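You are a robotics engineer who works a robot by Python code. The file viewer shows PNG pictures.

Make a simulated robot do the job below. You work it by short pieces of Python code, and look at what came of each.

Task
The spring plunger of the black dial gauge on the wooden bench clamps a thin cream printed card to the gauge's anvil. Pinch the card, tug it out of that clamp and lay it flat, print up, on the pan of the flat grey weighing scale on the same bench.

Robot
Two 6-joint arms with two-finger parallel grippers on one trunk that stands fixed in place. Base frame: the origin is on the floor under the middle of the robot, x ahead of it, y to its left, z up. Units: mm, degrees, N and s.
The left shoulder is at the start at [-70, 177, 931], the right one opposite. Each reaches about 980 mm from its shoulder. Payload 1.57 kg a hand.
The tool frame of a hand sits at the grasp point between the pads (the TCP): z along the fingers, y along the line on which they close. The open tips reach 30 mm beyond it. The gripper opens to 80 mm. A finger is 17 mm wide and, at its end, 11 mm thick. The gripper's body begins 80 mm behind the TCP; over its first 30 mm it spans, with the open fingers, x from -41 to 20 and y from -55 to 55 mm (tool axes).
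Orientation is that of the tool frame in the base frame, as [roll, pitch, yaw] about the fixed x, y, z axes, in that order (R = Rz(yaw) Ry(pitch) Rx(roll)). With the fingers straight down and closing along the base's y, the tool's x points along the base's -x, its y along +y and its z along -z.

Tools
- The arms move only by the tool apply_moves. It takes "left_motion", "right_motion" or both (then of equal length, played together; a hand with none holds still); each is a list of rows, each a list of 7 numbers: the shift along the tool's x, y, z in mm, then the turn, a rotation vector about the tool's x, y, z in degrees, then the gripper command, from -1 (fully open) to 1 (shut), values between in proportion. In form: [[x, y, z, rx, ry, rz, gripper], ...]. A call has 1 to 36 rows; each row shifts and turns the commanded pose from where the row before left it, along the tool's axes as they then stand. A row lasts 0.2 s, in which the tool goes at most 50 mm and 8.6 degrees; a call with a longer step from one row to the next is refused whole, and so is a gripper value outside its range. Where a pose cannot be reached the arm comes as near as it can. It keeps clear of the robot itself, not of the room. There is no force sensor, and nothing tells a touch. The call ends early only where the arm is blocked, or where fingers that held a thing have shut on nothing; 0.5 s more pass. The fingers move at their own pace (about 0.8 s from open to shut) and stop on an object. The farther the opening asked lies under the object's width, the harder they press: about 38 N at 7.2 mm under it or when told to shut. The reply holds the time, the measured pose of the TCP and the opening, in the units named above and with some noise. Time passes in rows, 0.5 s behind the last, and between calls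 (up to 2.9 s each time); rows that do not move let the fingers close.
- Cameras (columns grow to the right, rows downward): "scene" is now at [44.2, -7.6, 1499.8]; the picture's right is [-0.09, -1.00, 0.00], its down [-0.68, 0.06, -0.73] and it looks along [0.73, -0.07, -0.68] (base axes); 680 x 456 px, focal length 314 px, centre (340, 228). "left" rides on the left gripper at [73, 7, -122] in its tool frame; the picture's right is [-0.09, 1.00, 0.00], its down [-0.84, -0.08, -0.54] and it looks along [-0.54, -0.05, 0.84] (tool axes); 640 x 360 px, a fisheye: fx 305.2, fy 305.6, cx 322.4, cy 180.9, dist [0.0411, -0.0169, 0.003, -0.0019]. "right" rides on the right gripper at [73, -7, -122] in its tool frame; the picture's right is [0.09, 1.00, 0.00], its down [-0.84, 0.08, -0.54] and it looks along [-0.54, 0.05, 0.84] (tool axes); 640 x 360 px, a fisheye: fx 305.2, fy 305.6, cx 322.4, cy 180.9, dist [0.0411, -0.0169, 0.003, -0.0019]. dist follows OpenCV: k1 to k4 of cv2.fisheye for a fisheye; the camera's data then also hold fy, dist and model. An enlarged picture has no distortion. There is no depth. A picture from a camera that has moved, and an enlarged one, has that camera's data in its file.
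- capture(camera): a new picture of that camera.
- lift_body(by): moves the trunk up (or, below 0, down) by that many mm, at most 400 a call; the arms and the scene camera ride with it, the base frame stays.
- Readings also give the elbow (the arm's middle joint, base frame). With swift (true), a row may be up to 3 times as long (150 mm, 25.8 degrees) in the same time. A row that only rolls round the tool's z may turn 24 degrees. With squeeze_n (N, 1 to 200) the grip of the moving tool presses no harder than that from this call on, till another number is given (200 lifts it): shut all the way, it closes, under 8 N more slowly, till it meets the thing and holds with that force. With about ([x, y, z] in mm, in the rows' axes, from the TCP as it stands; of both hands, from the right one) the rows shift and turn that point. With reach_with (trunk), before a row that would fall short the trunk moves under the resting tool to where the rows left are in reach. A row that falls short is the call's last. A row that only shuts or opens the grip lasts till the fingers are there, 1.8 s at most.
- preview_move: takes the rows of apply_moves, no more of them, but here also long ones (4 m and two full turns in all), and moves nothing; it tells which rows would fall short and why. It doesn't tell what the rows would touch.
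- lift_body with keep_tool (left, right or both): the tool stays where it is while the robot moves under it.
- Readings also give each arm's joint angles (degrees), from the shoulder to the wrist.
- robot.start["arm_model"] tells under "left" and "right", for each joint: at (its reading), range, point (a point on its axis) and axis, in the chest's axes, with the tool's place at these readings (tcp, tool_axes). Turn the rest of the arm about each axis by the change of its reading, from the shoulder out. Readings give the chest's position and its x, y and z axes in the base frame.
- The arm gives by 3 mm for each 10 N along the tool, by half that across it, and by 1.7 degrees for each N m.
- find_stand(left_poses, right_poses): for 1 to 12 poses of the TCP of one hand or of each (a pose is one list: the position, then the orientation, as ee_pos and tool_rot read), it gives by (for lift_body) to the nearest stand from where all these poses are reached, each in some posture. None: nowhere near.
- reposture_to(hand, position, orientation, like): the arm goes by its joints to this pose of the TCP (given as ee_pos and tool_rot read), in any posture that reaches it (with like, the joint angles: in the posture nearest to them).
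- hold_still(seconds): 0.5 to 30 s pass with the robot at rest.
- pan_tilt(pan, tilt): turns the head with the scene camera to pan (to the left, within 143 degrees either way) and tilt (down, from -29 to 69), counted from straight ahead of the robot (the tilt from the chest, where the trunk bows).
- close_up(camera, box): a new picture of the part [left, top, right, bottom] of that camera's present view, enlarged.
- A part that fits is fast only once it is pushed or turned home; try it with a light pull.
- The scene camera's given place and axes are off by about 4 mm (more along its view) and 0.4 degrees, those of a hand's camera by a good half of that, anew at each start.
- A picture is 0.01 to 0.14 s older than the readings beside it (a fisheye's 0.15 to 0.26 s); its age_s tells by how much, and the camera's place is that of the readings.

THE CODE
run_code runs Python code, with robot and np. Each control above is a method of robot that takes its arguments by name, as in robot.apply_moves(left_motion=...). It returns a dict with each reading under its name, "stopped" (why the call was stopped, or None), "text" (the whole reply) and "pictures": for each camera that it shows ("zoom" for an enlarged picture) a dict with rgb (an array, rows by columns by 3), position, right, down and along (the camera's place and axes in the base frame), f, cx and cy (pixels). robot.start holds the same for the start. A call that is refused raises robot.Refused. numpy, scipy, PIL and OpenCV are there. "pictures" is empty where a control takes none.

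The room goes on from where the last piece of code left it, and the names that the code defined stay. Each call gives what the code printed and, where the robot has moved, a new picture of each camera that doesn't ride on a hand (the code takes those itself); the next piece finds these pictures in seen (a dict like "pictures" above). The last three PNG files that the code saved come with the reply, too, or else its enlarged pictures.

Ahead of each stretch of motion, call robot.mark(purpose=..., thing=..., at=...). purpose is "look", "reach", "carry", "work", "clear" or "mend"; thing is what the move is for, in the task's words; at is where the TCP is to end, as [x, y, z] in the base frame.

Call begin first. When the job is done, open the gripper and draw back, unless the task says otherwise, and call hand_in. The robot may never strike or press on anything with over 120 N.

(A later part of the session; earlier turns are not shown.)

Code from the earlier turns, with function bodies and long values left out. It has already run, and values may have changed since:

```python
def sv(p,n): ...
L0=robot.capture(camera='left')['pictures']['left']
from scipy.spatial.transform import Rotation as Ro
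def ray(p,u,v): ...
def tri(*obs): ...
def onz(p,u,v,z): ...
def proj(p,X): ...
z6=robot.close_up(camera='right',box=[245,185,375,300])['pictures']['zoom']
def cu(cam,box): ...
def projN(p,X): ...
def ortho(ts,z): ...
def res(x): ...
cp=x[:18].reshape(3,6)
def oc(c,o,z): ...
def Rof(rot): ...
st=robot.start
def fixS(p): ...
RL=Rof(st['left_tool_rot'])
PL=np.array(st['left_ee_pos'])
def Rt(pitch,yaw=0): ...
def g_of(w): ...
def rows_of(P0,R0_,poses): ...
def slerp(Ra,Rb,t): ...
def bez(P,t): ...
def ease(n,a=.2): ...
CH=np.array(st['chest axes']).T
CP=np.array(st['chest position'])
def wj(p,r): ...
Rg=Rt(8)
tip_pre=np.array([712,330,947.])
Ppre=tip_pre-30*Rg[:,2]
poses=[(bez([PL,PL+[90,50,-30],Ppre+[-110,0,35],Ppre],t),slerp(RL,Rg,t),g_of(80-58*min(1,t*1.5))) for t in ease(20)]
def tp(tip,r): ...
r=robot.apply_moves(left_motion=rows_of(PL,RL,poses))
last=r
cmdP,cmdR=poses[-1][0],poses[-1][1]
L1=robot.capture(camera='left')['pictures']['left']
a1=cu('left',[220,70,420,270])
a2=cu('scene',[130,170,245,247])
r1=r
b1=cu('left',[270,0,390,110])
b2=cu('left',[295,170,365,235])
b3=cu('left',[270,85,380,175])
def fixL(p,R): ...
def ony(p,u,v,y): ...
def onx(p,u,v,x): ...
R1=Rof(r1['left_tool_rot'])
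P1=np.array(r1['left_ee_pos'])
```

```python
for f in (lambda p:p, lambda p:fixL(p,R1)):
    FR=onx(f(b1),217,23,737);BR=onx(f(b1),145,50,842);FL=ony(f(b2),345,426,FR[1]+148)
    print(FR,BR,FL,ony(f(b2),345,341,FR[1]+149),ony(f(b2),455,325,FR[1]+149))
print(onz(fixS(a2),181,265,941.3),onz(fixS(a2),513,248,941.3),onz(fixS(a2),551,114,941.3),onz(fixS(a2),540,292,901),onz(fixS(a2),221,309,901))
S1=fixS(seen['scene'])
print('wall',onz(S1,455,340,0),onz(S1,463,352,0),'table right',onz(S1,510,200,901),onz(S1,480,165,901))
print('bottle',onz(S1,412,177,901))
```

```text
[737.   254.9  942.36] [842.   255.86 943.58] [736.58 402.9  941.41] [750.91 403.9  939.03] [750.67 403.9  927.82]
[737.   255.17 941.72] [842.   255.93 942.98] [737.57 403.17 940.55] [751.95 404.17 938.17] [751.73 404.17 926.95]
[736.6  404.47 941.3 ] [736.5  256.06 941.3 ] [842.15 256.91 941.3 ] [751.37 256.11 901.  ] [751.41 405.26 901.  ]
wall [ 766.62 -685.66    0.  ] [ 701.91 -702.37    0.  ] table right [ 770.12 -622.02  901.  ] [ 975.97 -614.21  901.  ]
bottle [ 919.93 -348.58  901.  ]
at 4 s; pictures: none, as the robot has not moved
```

```python
def go(poses,right=None,**kw):
    global last,cmdP,cmdR
    rows=rows_of(cmdP,cmdR,poses)
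    if right is not None: kw['right_motion']=right
    r=robot.apply_moves(left_motion=rows,**kw);last=r
    cmdP,cmdR=np.array(poses[-1][0],float),poses[-1][1]
    print('stopped',r['stopped'],'t',r['time'],'pos',r['left_ee_pos'],'aim',cmdP,'rot',r['left_tool_rot'],'w',r['left_width'],'j',r['left_joint angles'])
    if r['stopped']:
        print(r['text']);cmdP,cmdR=np.array(r['left_ee_pos']),Rof(r['left_tool_rot'])
    return r
Rg2=Rt(6.5);Pg=tp([748.8,330,941.4],Rg2)
robot.mark(purpose='reach',thing='cream printed card',at=[float(v) for v in Pg])
go([(bez([cmdP,cmdP+[15,0,-5],Pg],t),slerp(cmdR,Rg2,t),g_of(22-8*t)) for t in ease(5,.4)])
L2=robot.capture(camera='left')['pictures']['left'];sv(L2,'L2.png')
c1=cu('left',[260,80,400,220]);sv(c1,'c1.png')
c2=cu('scene',[130,170,245,247]);sv(c2,'c2.png')
```

```text
stopped None t 5.7 pos [720.1, 330.9, 944.5] aim [718.99 330.   944.8 ] rot [-96.5, 0.1, -90.0] w 14.1 j [15.4, 34.3, 0.0, 117.1, 103.6, 15.9, -13.2]
at 6 s; pictures: scene, L2.png, c1.png, c2.png
```

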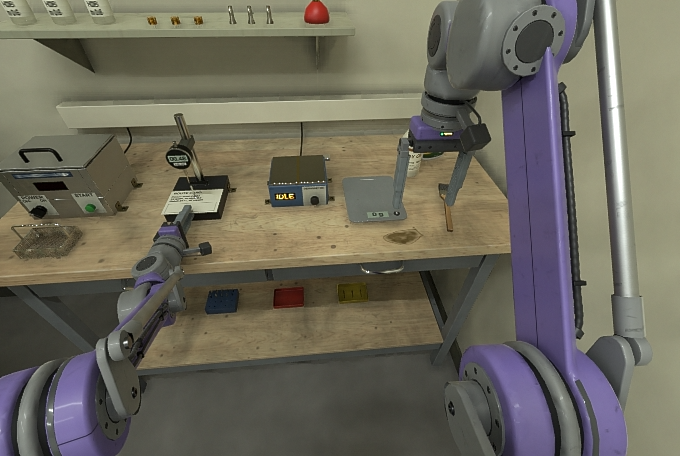

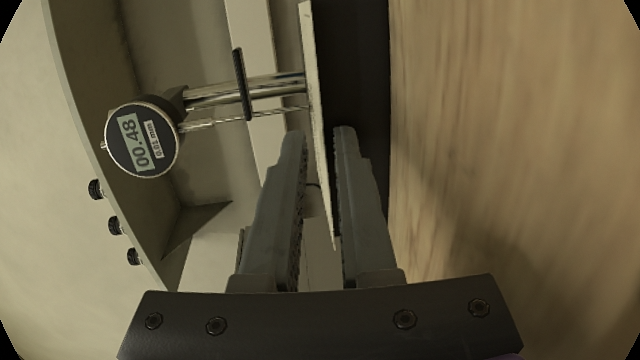

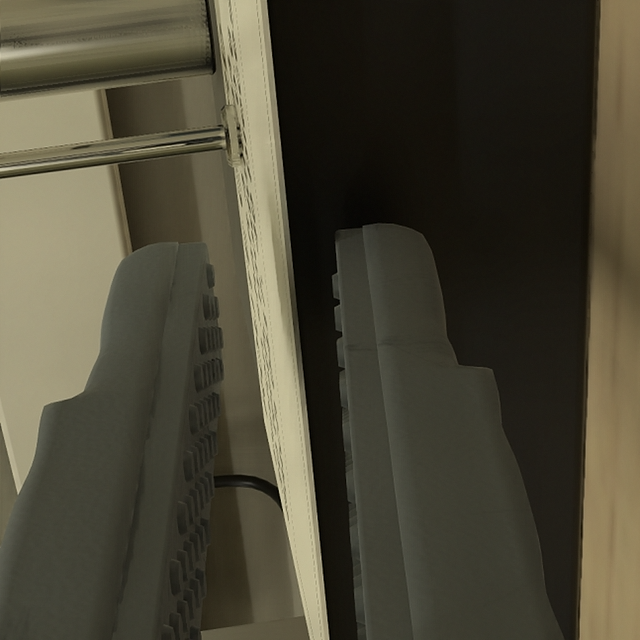

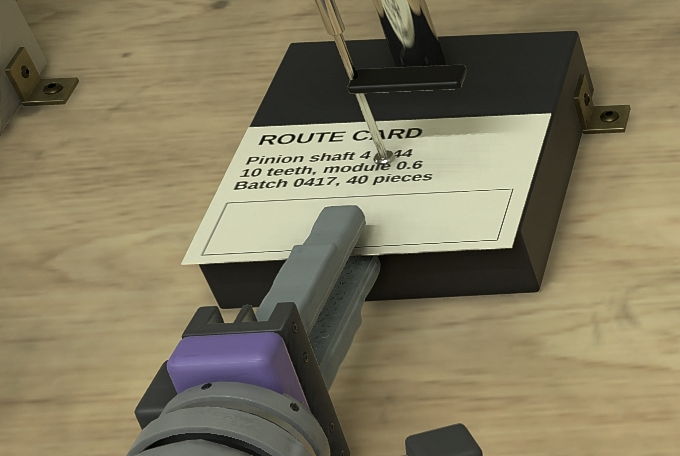

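```python
robot.mark(purpose='reach',thing='cream printed card',at=[float(v) for v in Pg])
go([(cmdP,cmdR,1.0)])
L3=robot.capture(camera='left')['pictures']['left'];sv(L3,'L3.png')
d1=cu('left',[260,80,400,220]);sv(d1,'d1.png')
d2=cu('scene',[120,135,255,235]);sv(d2,'d2.png')
```

```text
stopped None t 6.5 pos [719.0, 329.9, 947.4] aim [718.99 330.   944.8 ] rot [-95.7, 0.0, -90.0] w 0.0 j [15.4, 34.5, 0.0, 117.3, 105.8, 16.1, -15.2]
at 7 s; pictures: scene, L3.png, d1.png, d2.png
```

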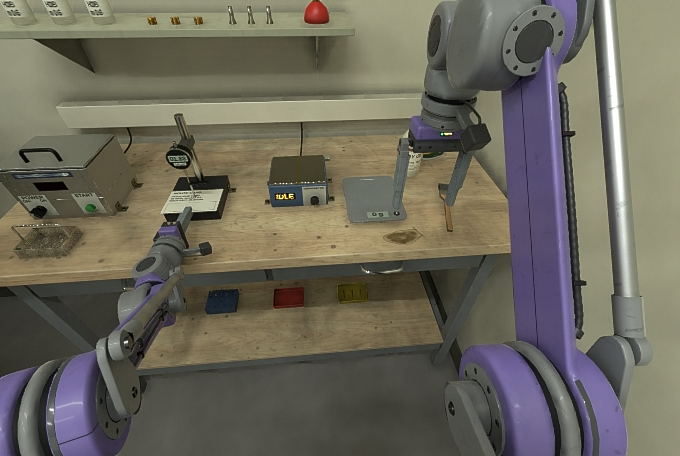

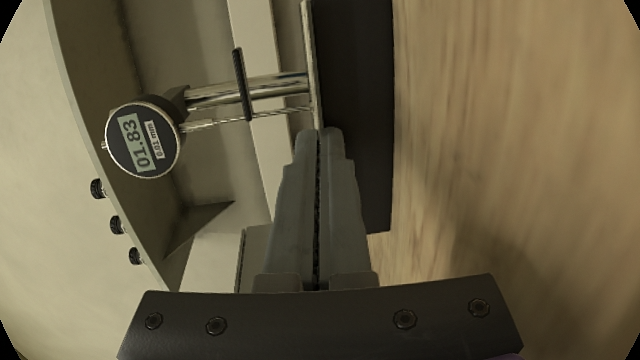

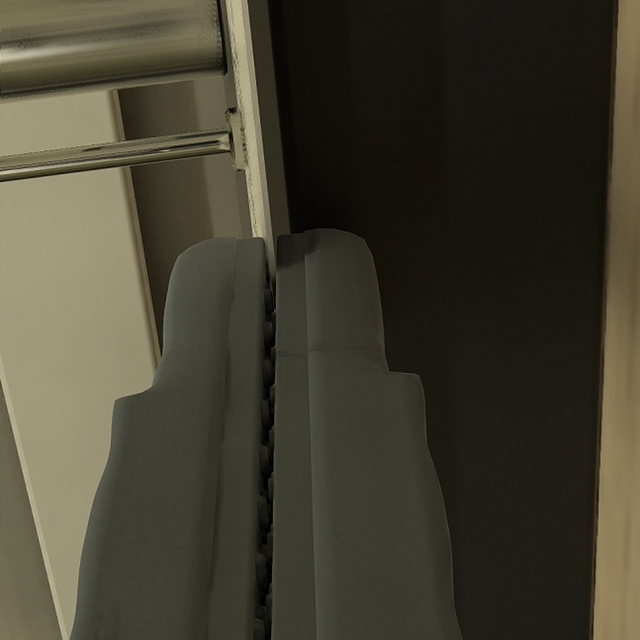

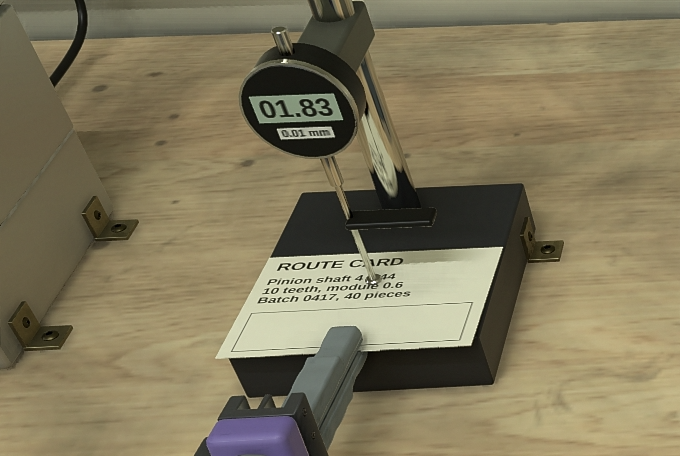

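```python
Rp=Rt(5.5)
tips=[(746.5,942.0),(741,942.8),(733,943.4),(724,943.8),(715,944),(706,944.3),(696,946),(686,950),(678,956),(674,960)]
poses=[(tp([x,330,z],slerp(Rg2,Rp,min(1,(i+1)/4))),slerp(Rg2,Rp,min(1,(i+1)/4)),1.0) for i,(x,z) in enumerate(tips)]
robot.mark(purpose='work',thing='cream printed card',at=[float(v) for v in poses[-1][0]])
r4=go(poses)
L4=robot.capture(camera='left')['pictures']['left'];sv(L4,'L4.png')
e1=cu('left',[220,0,420,200]);sv(e1,'e1.png')
e2=cu('scene',[110,140,260,250]);sv(e2,'e2.png')
```

```text
stopped None t 9.0 pos [645.2, 330.2, 961.6] aim [644.14 330.   962.88] rot [-95.6, 0.1, -90.1] w 0.0 j [17.8, 23.8, 0.0, 123.4, 104.5, 18.4, -13.9]
at 9 s; pictures: scene, L4.png, e1.png, e2.png
```

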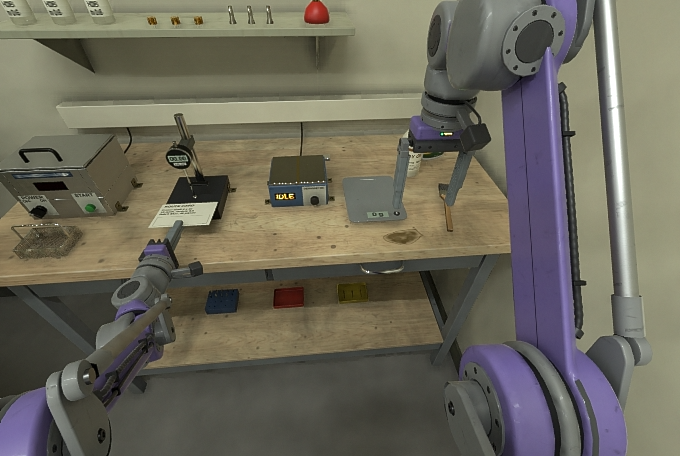

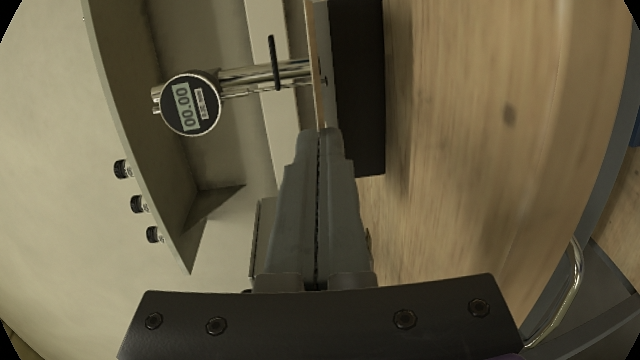

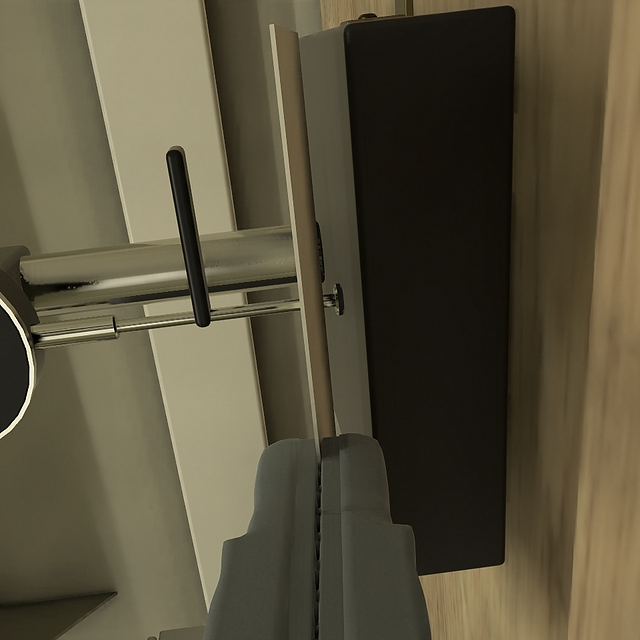

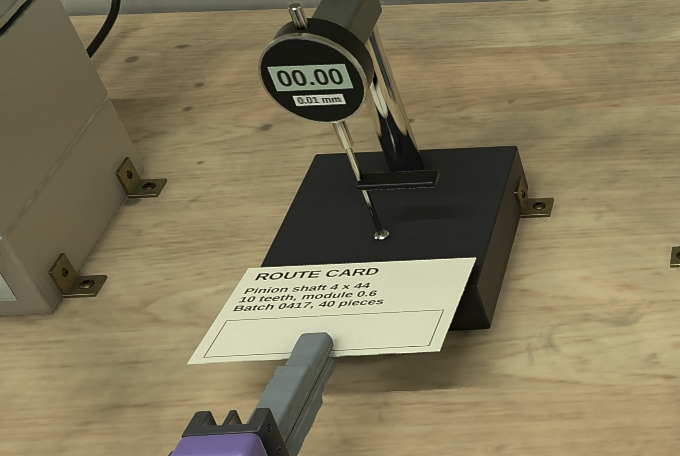

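```python
def onplane(p,u,v,P,n):
    o,d=ray(p,u,v);return o+d*((P-o)@n)/(d@n)
R4=Rof(r4['left_tool_rot']);P4=np.array(r4['left_ee_pos'])
for uv in[(188,364),(440,351),(476,257),(248,268)]:
    X=onplane(fixS(e2),*uv,P4,R4[:,1]);print(X,R4.T@(X-P4))
for uv,uv2 in[((270,24),(440,351)),((297,33),(476,257))]:
    X,e=tri((fixL(e1,R4),*uv),(fixS(e2),*uv2));print('tri',X,R4.T@(X-P4),e)
f1=cu('scene',[325,165,425,232]);sv(f1,'f1.png')
f2=cu('left',[80,225,170,305]);sv(f2,'f2.png')
f3=cu('scene',[255,145,355,215]);sv(f3,'f3.png')
```

```text
[664.57 405.1  959.84] [-74.93  -0.    19.33]
[664.16 256.97 959.6 ] [73.2  -0.   19.18]
[770.47 257.51 949.18] [ 72.49   0.   125.99]
[770.33 406.04 949.48] [-76.03  -0.   125.59]
tri [661.73 254.72 961.02] [75.45 -1.18 16.62] [1.39 1.39]
tri [767.65 255.02 950.46] [ 74.98  -1.   123.07] [1.68 1.68]
at 9 s; pictures: f1.png, f2.png, f3.png
```

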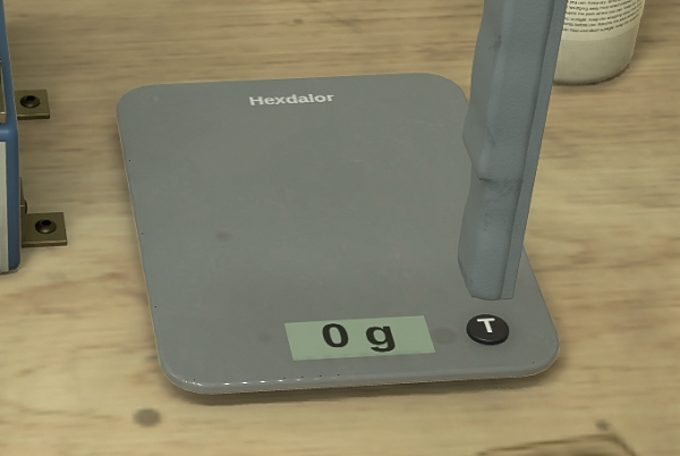

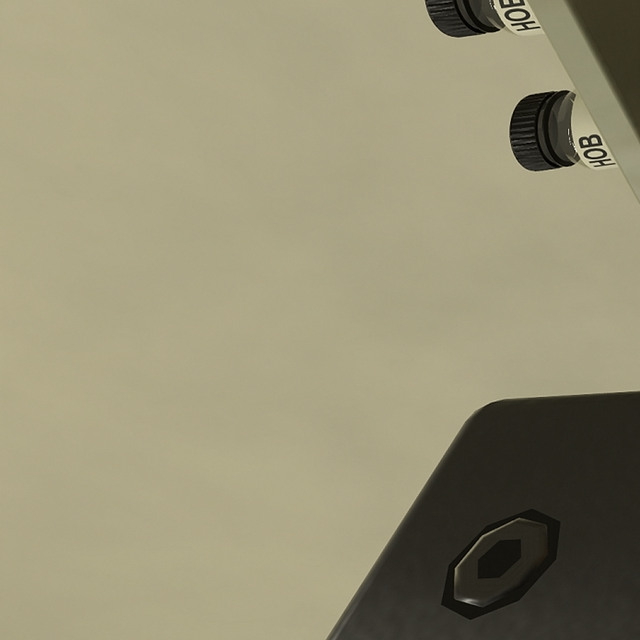

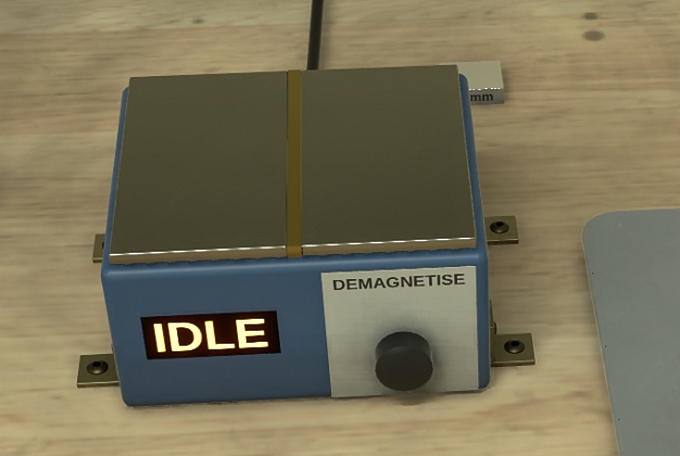

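```python
z0=919.0
print([onz(fixS(f1),*uv,z0) for uv in[(135,230),(545,295),(290,77),(360,378)]])
print('demag',onz(fixS(f3),125,405,901),onx(fixS(f3),110,254,795),ony(fixS(f3),404,366,-6))
Rc=Rt(30);Ptd=np.array([870,-191,z0+1])-123.5*Rc[:,2];Ph=Ptd+[-2,0,14]
def sm(t): t=np.clip(t,0,1);return t*t*(3-2*t)
n=22
posesC=[(bez([cmdP,cmdP+[-15,-20,110],[620,-60,1090],Ph+[-30,0,75],Ph],t),slerp(cmdR,Rc,sm(t/.45)),1.0) for t in ease(n)]
PRn=np.array(last['right_ee_pos']);RRn=Rof(last['right_tool_rot']);PR2=np.array([425,-380,1197.])
rowsR=rows_of(PRn,RRn,[(PRn+(PR2-PRn)*t,RRn,-1) for t in list(ease(12,.3))+[1.]*(n-12)])
def dbox(X,lo,hi): return np.linalg.norm(np.maximum(0,np.maximum(np.array(lo)-X,X-np.array(hi))),axis=1).min()
cg=np.array([[a,0,b] for a in np.linspace(-75,75,16) for b in np.linspace(18,125,8)])
pp=cmdP
for p,r,g in posesC:
    X=cg@r.T+p
    print(p,round(np.linalg.norm(p-pp)),wj(p,r),'anvil %.0f demag %.0f plunger %.0f'%(dbox(X,[751,255,900],[917,406,941]),dbox(X,[765,-56,900],[950,118,985]),dbox(X,[790,280,940],[830,365,1150])));pp=p
rl=Rt(40)
ext=[(Ptd,Rc,1),(np.array([757,-191,z0+35]),rl,.65),(np.array([735,-191,z0+35]),rl,.65),(np.array([670,-150,z0+100]),rl,-1)]
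print(robot.preview_move(left_motion=rows_of(cmdP,cmdR,posesC+ext),right_motion=rowsR+[[0,0,0,0,0,0,-1]]*4)['text'])
```

```text
[array([ 794.94, -104.61,  919.  ]), array([ 735.37, -275.53,  919.  ]), array([ 909.37, -192.66,  919.  ]), array([ 688.91, -186.24,  919.  ])]
demag [795.05 115.18 901.  ] [795.   110.28 984.98] [-2007.38    -6.    3106.77]
[643.75 329.4  965.69] 3 [ 17.72 104.96  18.29 -14.23] anvil 13 demag 136 plunger 22
[642.62 326.58 973.85] 9 [ 17.5  104.45  18.03 -13.77] anvil 20 demag 134 plunger 23
[640.86 318.75 986.56] 15 [ 16.78 102.12  17.13 -11.6 ] anvil 31 demag 126 plunger 25
[ 638.79  301.94 1002.55] 23 [15.04 95.35 15.1  -5.17] anvil 42 demag 109 plunger 28
[ 637.11  272.75 1019.83] 34 [11.75 78.3  11.99 11.46] anvil 52 demag 80 plunger 31
[ 636.74  236.63 1034.14] 39 [ 7.4  46.78 10.1  42.78] anvil 56 demag 46 plunger 34
[ 637.94  195.57 1045.68] 43 [ 2.31 11.18 11.7  78.59] anvil 59 demag 18 plunger 37
[ 640.85  151.39 1054.6 ] 45 [ -3.15 -11.2   15.85 101.63] anvil 66 demag 19 plunger 65
[ 645.57  105.77 1061.06] 46 [ -8.57 -24.01  20.35 115.41] anvil 95 demag 19 plunger 105
[ 652.1    60.18 1065.18] 46 [-13.68 -33.28  23.93 125.68] anvil 135 demag 18 plunger 148
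[ 660.37   15.94 1067.07] 45 [-18.27 -41.    26.73 134.22] anvil 176 demag 20 plunger 190
[ 670.22  -25.82 1066.83] 43 [-22.17 -46.3   29.43 140.23] anvil 215 demag 19 plunger 231
[ 681.44  -64.13 1064.52] 40 [-25.34 -49.88  31.79 144.39] anvil 252 demag 17 plunger 269
[ 693.7  -98.2 1060.2] 36 [-27.8  -52.28  33.7  147.24] anvil 284 demag 13 plunger 303
[ 706.62 -127.41 1053.9 ] 33 [-29.6  -53.87  35.14 149.16] anvil 312 demag 6 plunger 332
[ 719.75 -151.31 1045.64] 28 [-30.83 -54.86  36.13 150.38] anvil 334 demag 20 plunger 356
[ 732.53 -169.62 1035.41] 25 [-31.55 -55.42  36.73 151.08] anvil 351 demag 39 plunger 375
[ 744.35 -182.25 1023.2 ] 21 [-31.85 -55.64  36.97 151.36] anvil 363 demag 51 plunger 387
[ 752.61 -188.28 1012.04] 15 [-31.83 -55.63  36.96 151.34] anvil 368 demag 57 plunger 393
[ 757.64 -190.47 1003.26] 10 [-31.7  -55.53  36.85 151.22] anvil 370 demag 59 plunger 395
[ 760.25 -190.97  997.67] 6 [-31.58 -55.44  36.75 151.11] anvil 371 demag 60 plunger 396
[ 761.05 -191.    995.75] 2 [-31.54 -55.41  36.72 151.07] anvil 371 demag 60 plunger 396
left hand would fall short: row 19, 20, 21, 22, 23, 24 (row 19: the arm is stretched; short by 8.0 mm and 0.0 degrees; the last pose is in reach with the trunk moved by 50.0 mm; with reach_with the robot looks for a place from which the rows are in reach)
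right hand would fall short: row 10, 11, 12, 13, 14, 15, 16, 17, 18, 19, 20, 21, 22, 23, 24, 25, 26 (row 10: joint 3 at its end (1 is at the shoulder); short by 15.0 mm and 0.0 degrees; the last pose is in reach with the trunk moved by 50.0 mm; with reach_with the robot looks for a place from which the rows are in reach)
at 9 s; pictures: scene
```

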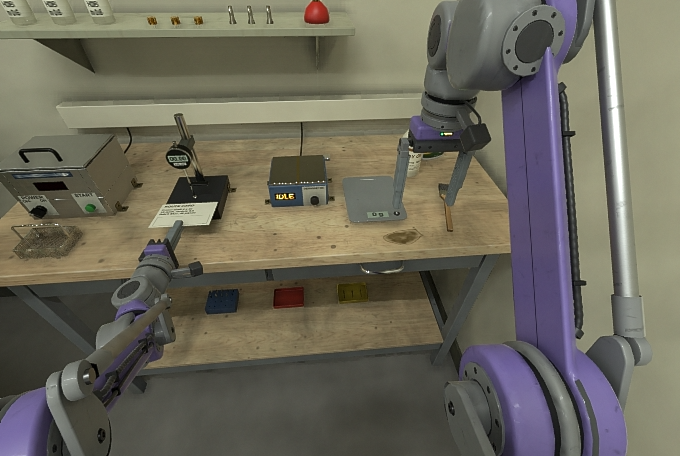

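```python
def pose(p,r): return [*map(float,p),*map(float,Ro.from_matrix(r).as_euler('xyz',degrees=True))]
for far in (870,860,850):
  for a,b in((22,30),(25,35),(30,40)):
    ra,rb=Rt(a),Rt(b);td=np.array([far,-191,z0+1])-123.5*ra[:,2]
    lp=[pose(td+[-2,0,15],ra),pose(td,ra),pose([far-114,-191,z0+35],rb)]
    print(far,a,b,robot.find_stand(left_poses=lp)['text'])
print(robot.find_stand(left_poses=lp,right_poses=[pose(PRn,RRn)]))
```

```text
870 22 30 by: 100.0
870 25 35 by: 100.0
870 30 40 by: 100.0
860 22 30 by: 100.0
860 25 35 by: 100.0
860 30 40 by: 100.0
850 22 30 by: 100.0
850 25 35 by: 100.0
850 30 40 by: 100.0
{'stopped': None, 'text': 'by: 100.0', 'by': 100.0, 'pictures': {}}
at 9 s; pictures: scene
```

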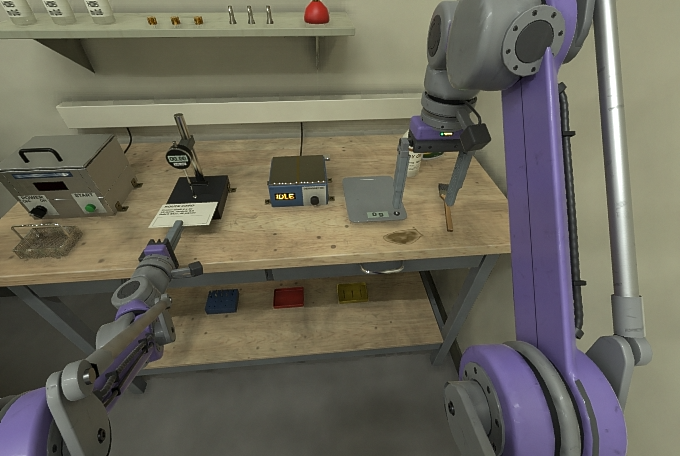

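```python
print('dial face',tri((fixL(L4,R4),184,104),(fixS(e2),310,78)))
print('dial face',tri((fixL(L1,R1),156,125),(fixS(e2),310,78)))
print('lever end',tri((fixL(e1,R4),175,150),(fixS(e2),436,183)))
print('knob',tri((fixS(f3),404,366),(fixL(L0,RL),213,283)))
```

```text
dial face (array([ 792.87,  327.25, 1076.77]), array([2.73, 2.73]))
dial face (array([ 797.11,  330.84, 1074.48]), array([1.17, 1.17]))
lever end (array([804.61, 279.58, 986.89]), array([1.14, 1.14]))
knob (array([779.48, -13.92, 929.05]), array([1.04, 1.04]))
at 9 s; pictures: none, as the robot has not moved
```

```python
robot.mark(purpose='carry',thing='cream printed card',at=[float(v) for v in cmdP+[0,0,100]])
r5=robot.lift_body(by=100);last=r5;print(r5['text'])
cmdP,cmdR=np.array(r5['left_ee_pos']),Rof(r5['left_tool_rot'])
L5=robot.capture(camera='left')['pictures']['left'];sv(L5,'L5.png')
R5=robot.capture(camera='right')['pictures']['right'];sv(R5,'R5.png')
```

```text
time: 10.7
left_ee_pos: [643.7, 331.2, 1059.9]
left_tool_rot: [-95.3, 0.0, -90.1]
left_width: 0.0
left_joint angles: [18.9, 25.7, 0.0, 134.6, 89.8, 19.0, 0.1]
left_elbow: [138.3, 225.7, 1329.7]
right_ee_pos: [446.8, -197.6, 1296.0]
right_tool_rot: [179.9, 0.1, 180.0]
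right_width: 80.2
right_joint angles: [2.7, 12.8, 0.0, 53.6, 0.2, 84.6, -2.7]
right_elbow: [78.0, -180.1, 1361.7]
trunk travel left (down, up): [-315.0, 13.0]
chest position: [-60.3, 0.2, 1037.7]
chest axes: [[0.9958, 0.0, -0.0917], [0.0, 1.0, -0.0001], [0.0917, 0.0001, 0.9958]]
head pan, tilt: [-5.2, 42.7]
at 11 s; pictures: scene, L5.png, R5.png
```

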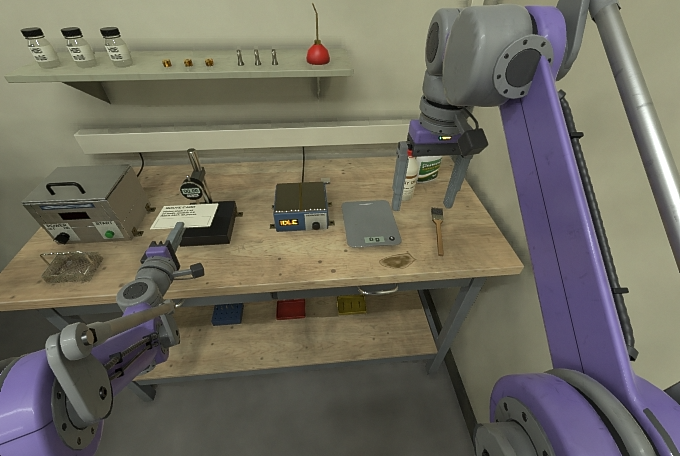

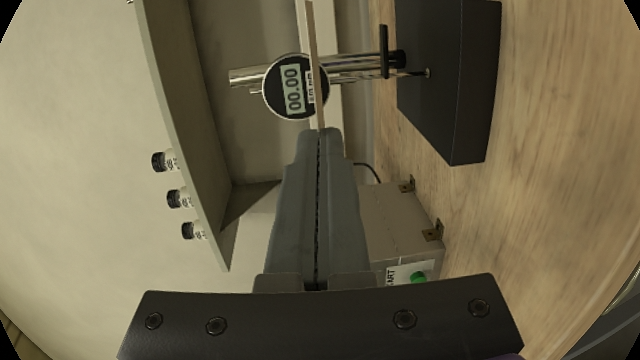

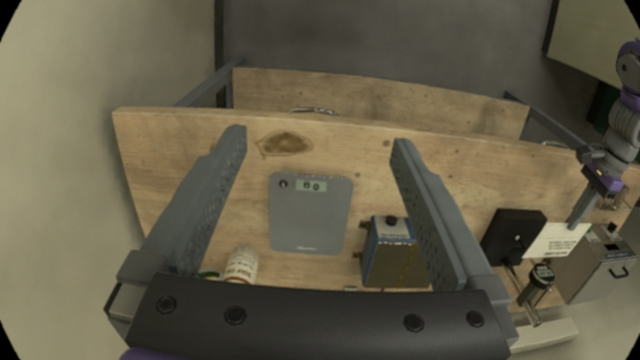

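```python
CH=np.array(r5['chest axes']).T;CP=np.array(r5['chest position'])
Rc=Rt(30);Ptd=np.array([868,-191,z0+1])-123.5*Rc[:,2];Ph=Ptd+[-3,0,12]
n=21
posesC=[(bez([cmdP,cmdP+[-10,-130,0],[600,-120,1050],Ph+[-60,0,50],Ph],t),slerp(cmdR,Rc,np.sin(np.pi/2*min(1,t/.3))),1.0) for t in ease(n,.3)]
pp=cmdP;pr=cmdR
for p,r,g in posesC:
    X=cg@r.T+p
    print(p,round(np.linalg.norm(p-pp)),round(np.degrees(Ro.from_matrix(pr.T@r).magnitude()),1),wj(p,r),'anvil %.0f demag %.0f dial %.0f'%(dbox(X,[751,255,900],[917,406,941]),dbox(X,[775,-56,900],[950,118,987]),dbox(X,[790,280,940],[830,365,1150])));pp=p;pr=r
ext=[(Ptd,Rc,1),(np.array([755,-191,z0+35]),rl,.65),(np.array([735,-191,z0+35]),rl,.65),(np.array([660,-150,z0+90]),rl,-1)]
print(robot.preview_move(left_motion=rows_of(cmdP,cmdR,posesC+ext))['text'])
h1=cu('scene',[0,200,260,456]);sv(h1,'h1.png')
h2=cu('right',[520,20,640,260]);sv(h2,'h2.png')
```

```text
[ 643.48  328.36 1059.9 ] 3 0.7 [18.7  87.72 18.81  2.15] anvil 106 demag 148 dial 22
[ 642.78  319.46 1059.87] 9 2.1 [17.69 80.83 17.99  8.72] anvil 101 demag 138 dial 23
[ 641.49  303.45 1059.77] 16 3.4 [15.81 68.2  17.04 20.92] anvil 94 demag 121 dial 26
[ 639.57  278.88 1059.49] 25 4.6 [12.84 49.41 16.77 39.36] anvil 84 demag 95 dial 30
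[ 637.14  244.35 1058.93] 35 5.2 [ 8.53 27.34 18.15 61.44] anvil 72 demag 62 dial 36
[ 634.66  199.02 1057.97] 45 5.0 [ 2.8   7.27 21.22 82.2 ] anvil 62 demag 33 dial 44
[ 633.11  144.93 1056.51] 54 3.2 [-3.98 -8.76 24.56 99.61] anvil 65 demag 34 dial 77
[ 633.5    90.68 1054.65] 54 0.5 [-10.62 -21.8   26.79 114.13] anvil 103 demag 34 dial 124
[ 636.3    38.22 1052.38] 53 0.0 [-16.68 -31.93  29.54 125.6 ] anvil 150 demag 31 dial 173
[ 641.77  -10.85 1049.61] 49 0.0 [-21.84 -38.92  32.54 133.76] anvil 196 demag 25 dial 220
[ 650.02  -55.21 1046.26] 45 0.0 [-25.95 -43.53  35.25 139.31] anvil 239 demag 17 dial 262
[ 661.01  -93.87 1042.2 ] 40 0.0 [-29.01 -46.47  37.42 142.96] anvil 277 demag 6 dial 300
[ 674.52 -126.17 1037.26] 35 0.0 [-31.11 -48.28  38.96 145.26] anvil 308 demag 0 dial 331
[ 690.15 -151.75 1031.27] 31 0.0 [-32.38 -49.3   39.92 146.58] anvil 333 demag 21 dial 357
[ 707.35 -170.57 1023.99] 27 0.0 [-32.95 -49.74  40.35 147.15] anvil 351 demag 40 dial 376
[ 723.09 -181.7  1016.39] 21 0.0 [-32.99 -49.76  40.38 147.19] anvil 362 demag 51 dial 387
[ 736.05 -187.4  1009.17] 16 0.0 [-32.77 -49.59  40.21 146.97] anvil 367 demag 56 dial 392
[ 745.93 -189.92 1002.86] 12 0.0 [-32.47 -49.37  39.99 146.67] anvil 370 demag 59 dial 395
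[ 752.77 -190.79  997.94] 8 0.0 [-32.21 -49.16  39.79 146.4 ] anvil 371 demag 60 dial 396
[ 756.74 -190.99  994.82] 5 0.0 [-32.04 -49.03  39.66 146.22] anvil 371 demag 60 dial 396
[ 758.05 -191.    993.75] 2 0.0 [-31.98 -48.98  39.61 146.16] anvil 371 demag 60 dial 396
every row is in reach
at 11 s; pictures: scene, h1.png, h2.png
```

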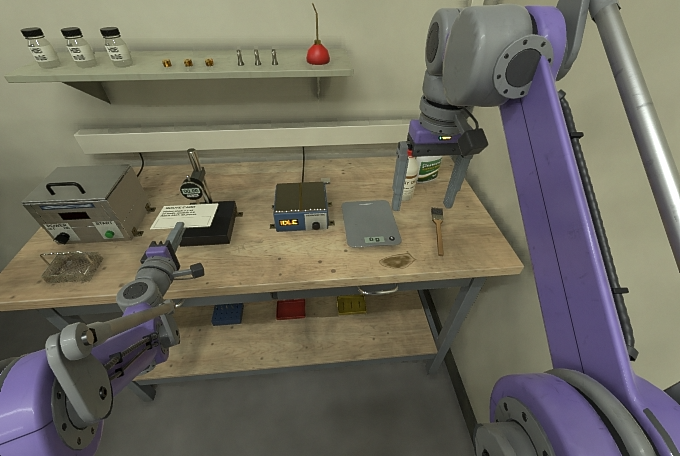

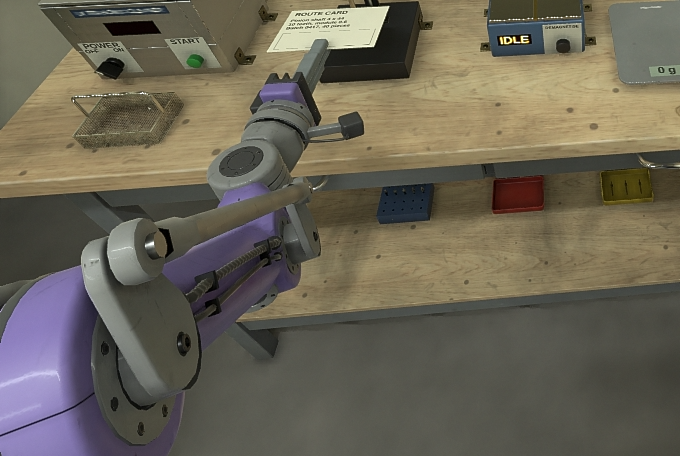

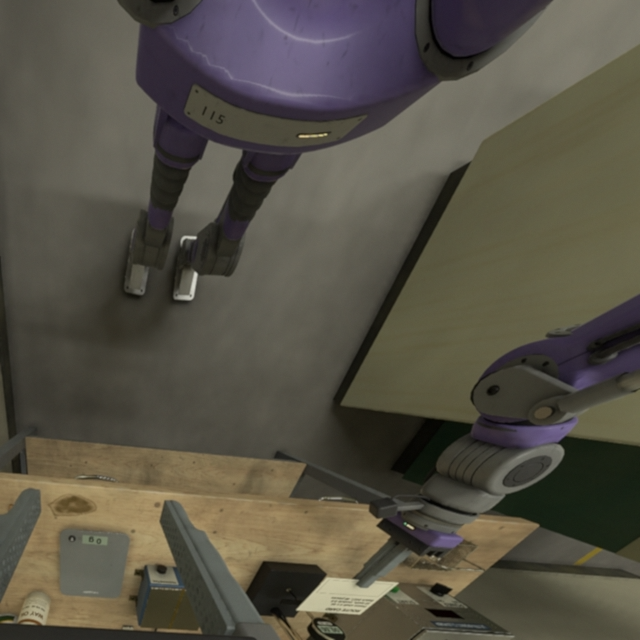

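```python
n=26
posesC=[(bez([cmdP,cmdP+[-10,-110,0],[590,-170,1060],Ph+[-85,-3,55],Ph],t),slerp(cmdR,Rc,np.sin(np.pi/2*min(1,t/.3))),1.0) for t in ease(n,.27)]
rows=rows_of(cmdP,cmdR,posesC)
mx=max(np.linalg.norm(r[:3]) for r in rows)
cl=min(dbox(cg@r.T+p,[775,-56,900],[950,118,987]) for p,r,g in posesC)
pv=robot.preview_move(left_motion=rows)['text'];print(mx,cl,pv)
if mx<50 and cl>18 and pv.startswith('every row'):
    robot.mark(purpose='carry',thing='cream printed card',at=[float(v) for v in Ph])
    r6=go(posesC)
    L6=robot.capture(camera='left')['pictures']['left'];sv(L6,'L6.png')
    i1=cu('left',[250,0,530,260]);sv(i1,'i1.png')
    i2=cu('right',[240,140,390,280]);sv(i2,'i2.png')
```

```text
45.35571189837247 8.658910881960907 every row is in reach
at 11 s; pictures: scene
```

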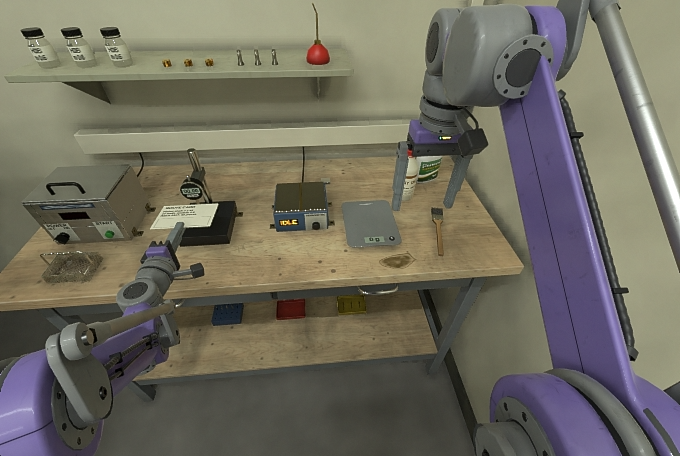

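```python
posesC=[(bez([cmdP,cmdP+[-10,-110,0],[585,-190,1060],Ph+[-105,-5,55],Ph],t),slerp(cmdR,Rc,np.sin(np.pi/2*min(1,t/.3))),1.0) for t in ease(n,.27)]
rows=rows_of(cmdP,cmdR,posesC)
mx=max(np.linalg.norm(r[:3]) for r in rows)
cl=min(min(dbox(cg@r.T+p,[791,-56,900],[950,118,987]),dbox(cg@r.T+p,[773,-30,900],[800,2,946])) for p,r,g in posesC)
pv=robot.preview_move(left_motion=rows)['text'];print(mx,cl,pv)
if mx<50 and cl>20 and pv.startswith('every row'):
    robot.mark(purpose='carry',thing='cream printed card',at=[float(v) for v in Ph])
    r6=go(posesC)
    L6=robot.capture(camera='left')['pictures']['left'];sv(L6,'L6.png')
    i1=cu('left',[250,0,530,260]);sv(i1,'i1.png')
    i2=cu('right',[240,140,390,280]);sv(i2,'i2.png')
```

```text
46.6098160533791 34.67984264215108 every row is in reach
stopped None t 16.2 pos [759.5, -193.2, 995.8] aim [ 758.05 -191.    993.75] rot [-120.1, -0.3, -90.1] w 0.0 j [-31.9, 56.2, 0.0, 101.9, -48.7, 39.5, 146.1]
at 16 s; pictures: scene, L6.png, i1.png, i2.png
```

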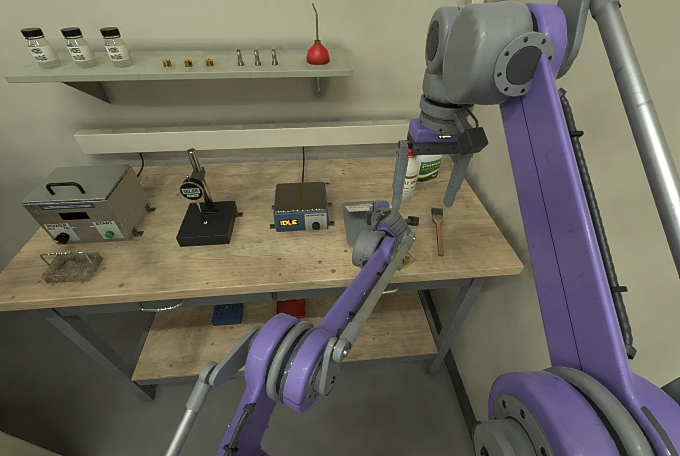

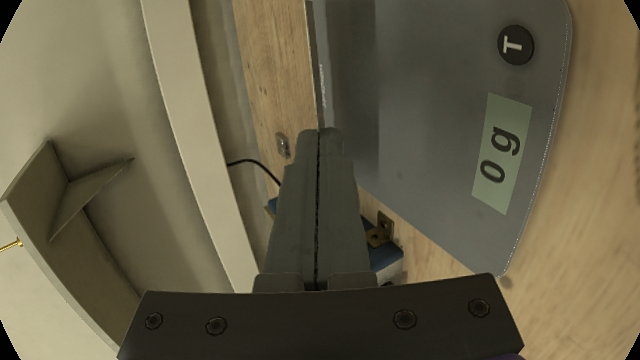

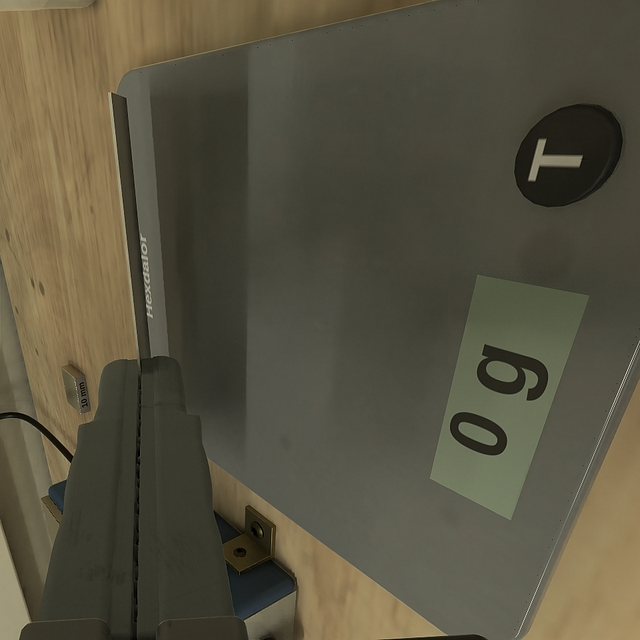

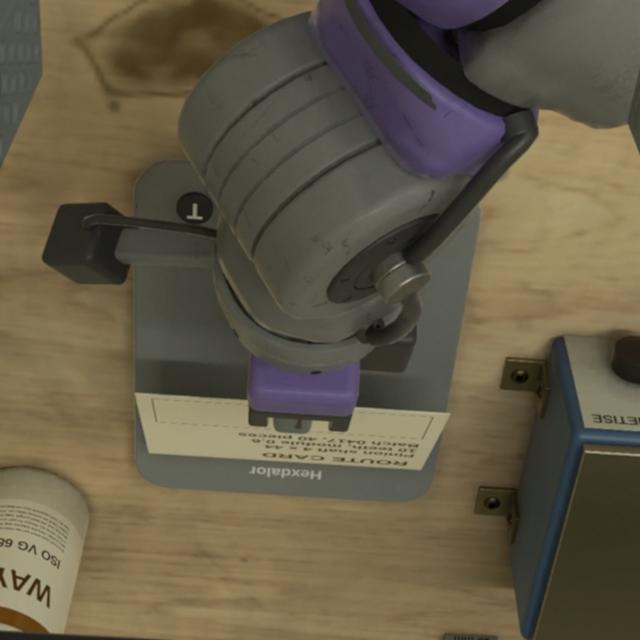

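```python
R6=Rof(r6['left_tool_rot']);P6=np.array(r6['left_ee_pos'])
def fixR(p):
    q=dict(p);Rr=Ro.from_rotvec(np.radians(cp[2,3:]));q['position']=p['position']+cp[2,:3]
    for k in('right','down','along'): q[k]=Rr.apply(p[k])
    return q
A=fixL(i1,R6);print(i1['position'],P6+R6@[73,7,-122])
for a,b,c in[((430,478),(285,323),(403,229)),((477,274),(425,316),(241,218)),((589,294),(435,352),(243,168)),((511,520),(291,360),(408,179)),((286,441),(222,236),(429,346))]:
    print(tri((A,*a),(fixS(f1),*b),(fixR(z6),*c)),onz(A,*a,z0),onz(fixS(f1),*b,z0))
print('edges',[onz(A,*uv,z0) for uv in[(160,63),(420,5),(215,463),(440,612),(603,420)]])
print('shadow',[onz(A,*uv,z0) for uv in[(152,100),(167,340),(247,100),(246,430)]])
print('card',[P6+R6@[a,0,b] for a in(73,-75) for b in(18.5,123.5)])
print(tri((A,126,97),(fixR(i2),148,452)),tri((A,109,92),(fixR(i2),135,393)))
```

```text
[ 651.  -264.  1050.7] [ 650.31 -265.72 1051.31]
(array([ 728.82, -160.68,  916.18]), array([0.96, 1.03, 1.64])) [ 726.61 -163.99  919.  ] [ 726.11 -161.    919.  ]
(array([ 729.19, -221.54,  915.81]), array([0.83, 0.65, 1.34])) [ 726.94 -223.35  919.  ] [ 725.77 -221.08  919.  ]
(array([ 705.17, -221.41,  915.78]), array([1.21, 0.59, 1.01])) [ 703.18 -223.53  919.  ] [ 702.42 -220.45  919.  ]
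(array([ 704.96, -160.34,  915.71]), array([1.1 , 0.75, 0.75])) [ 702.83 -164.01  919.  ] [ 702.38 -159.74  919.  ]
(array([ 792.  , -142.97,  914.6 ]), array([0.57, 0.83, 0.86])) [ 786.87 -147.6   919.  ] [ 787.51 -142.57  919.  ]
edges [array([ 864.78, -277.3 ,  919.  ]), array([ 753.52, -277.26,  919.  ]), array([ 835.49, -111.04,  919.  ]), array([ 713.21, -118.59,  919.  ]), array([ 692.68, -198.63,  919.  ])]
shadow [array([ 872.58, -265.98,  919.  ]), array([ 874.21, -164.77,  919.  ]), array([ 813.18, -262.78,  919.  ]), array([ 811.64, -141.23,  919.  ])]
card [array([ 775.38, -266.28,  986.9 ]), array([ 866.22, -266.71,  934.25]), array([ 775.64, -118.28,  986.13]), array([ 866.48, -118.71,  933.47])]
(array([ 864.68, -266.25,  934.44]), array([1.44, 1.44])) (array([ 773.63, -265.51,  987.41]), array([1.53, 1.53]))
at 16 s; pictures: none, as the robot has not moved
```

```python
z0=916.0
rs=[robot.capture(camera='left') for _ in range(6)]
ps=np.array([r['pictures']['left']['position']-Rc@[73,7,-122] for r in rs]+[P6]);print(ps.mean(0),ps.std(0))
cmdP=(ps.mean(0)+P6)/2;Y=cmdP[1]
F=np.array([868,Y,z0+0.5]);Ptd=F-123.5*Rc[:,2]
def arc(th,hN):
    r=Rt(th);N=np.array([F[0]-np.sqrt(105**2-hN**2),Y,z0+hN]);return N-18.5*r[:,2]-7*r[:,1],r
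h_start=(Ptd+18.5*Rc[:,2]+7*Rc[:,1])[2]-z0
posesD=[(cmdP+(Ptd-cmdP)*t,Rc,1.0) for t in ease(4,.4)]+[(Ptd,Rc,g_of(14))]
posesD+=[(*arc(30+10*t,h_start+(18.3-h_start)*t),g_of(14)) for t in ease(7,.3)]
for p,r,g in posesD: print(p,'lowest',(p+30*r[:,2]+(11+(1-g)*20)*r[:,1])[2])
pv=robot.preview_move(left_motion=rows_of(cmdP,cmdR,posesD))['text'];print(pv)
if pv.startswith('every row'):
    robot.mark(purpose='carry',thing='cream printed card',at=[float(v) for v in posesD[-1][0]])
    r7=go(posesD)
    L7=robot.capture(camera='left')['pictures']['left'];sv(L7,'L7.png')
    j1=cu('left',[250,20,420,190]);sv(j1,'j1.png')
    j2=cu('right',[240,140,390,280]);sv(j2,'j2.png')
```

```text
[ 760.06 -191.31  995.77] [0.23 0.77 0.01]
[ 759.94 -192.26  993.59] lowest 969.0657872433054
[ 760.41 -192.26  987.02] lowest 962.490615806905
[ 760.89 -192.26  980.44] lowest 955.9154443705046
[ 761.05 -192.26  978.25] lowest 953.7237205583712
[ 761.05 -192.26  978.25] lowest 947.6615427318801
[ 761.   -192.26  976.97] lowest 946.2341246968732
[ 759.5  -192.26  973.1 ] lowest 941.9584763272914
[ 757.77 -192.26  967.68] lowest 935.9893163613287
[ 756.44 -192.26  962.24] lowest 930.0398431928857
[ 755.5  -192.26  956.78] lowest 924.1101969731221
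[ 755.04 -192.26  952.86] lowest 919.8869390626808
[ 754.93 -192.26  951.55] lowest 918.4814536142959
every row is in reach
stopped None t 19.1 pos [755.3, -191.7, 950.5] aim [ 754.93 -192.26  951.55] rot [-130.4, 0.0, -90.1] w 13.7 j [-31.2, 60.8, 0.0, 99.6, -36.4, 45.5, 136.4]
at 19 s; pictures: scene, L7.png, j1.png, j2.png
```

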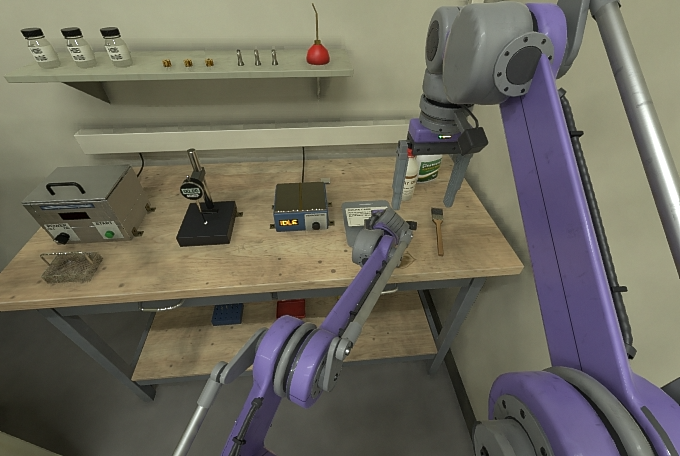

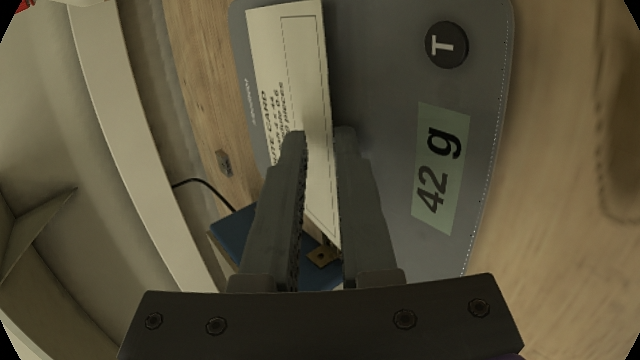

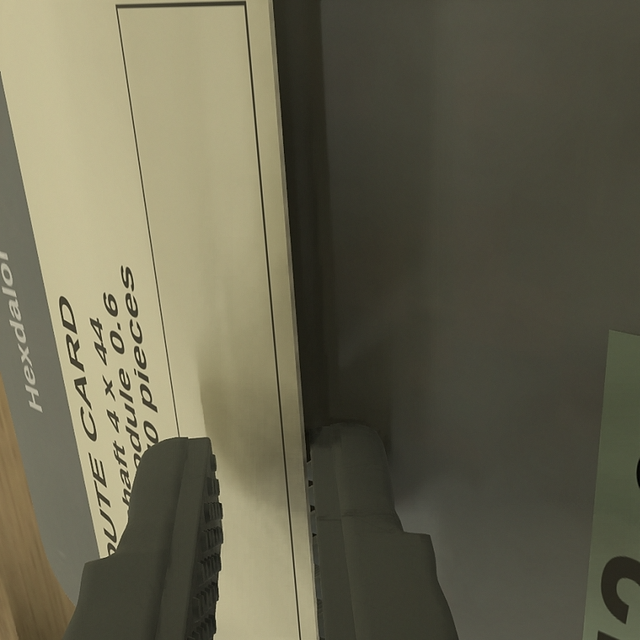

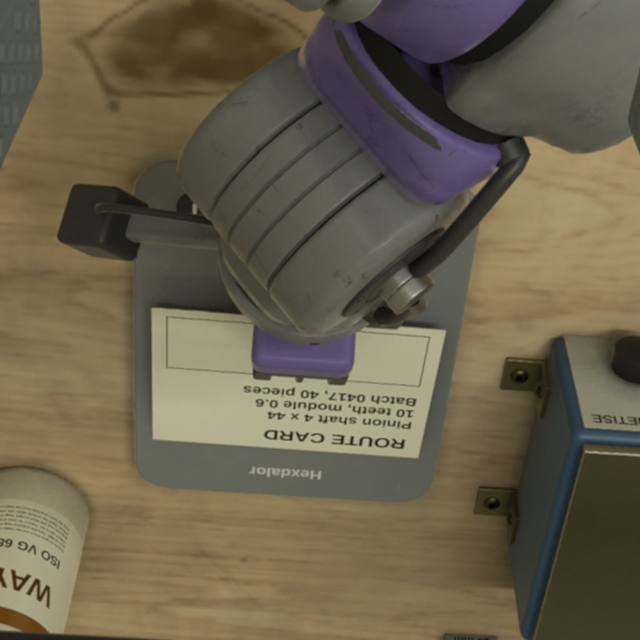

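```python
Pw=cmdP+[-24,0,2]
robot.mark(purpose='clear',thing='cream printed card',at=[float(v) for v in Pw])
r8=go([(bez([cmdP,cmdP+[-6,0,1.5],Pw],t),cmdR,g_of(14)) for t in ease(5,.3)])
L8=robot.capture(camera='left')['pictures']['left'];sv(L8,'L8.png')
k1=cu('left',[220,0,420,240]);sv(k1,'k1.png')
k2=cu('right',[240,140,390,280]);sv(k2,'k2.png')
```

```text
stopped None t 20.5 pos [730.6, -191.8, 952.7] aim [ 730.93 -192.26  953.55] rot [-130.4, -0.1, -90.1] w 13.8 j [-32.2, 55.8, 0.0, 104.3, -37.2, 46.0, 137.6]
at 21 s; pictures: scene, L8.png, k1.png, k2.png
```

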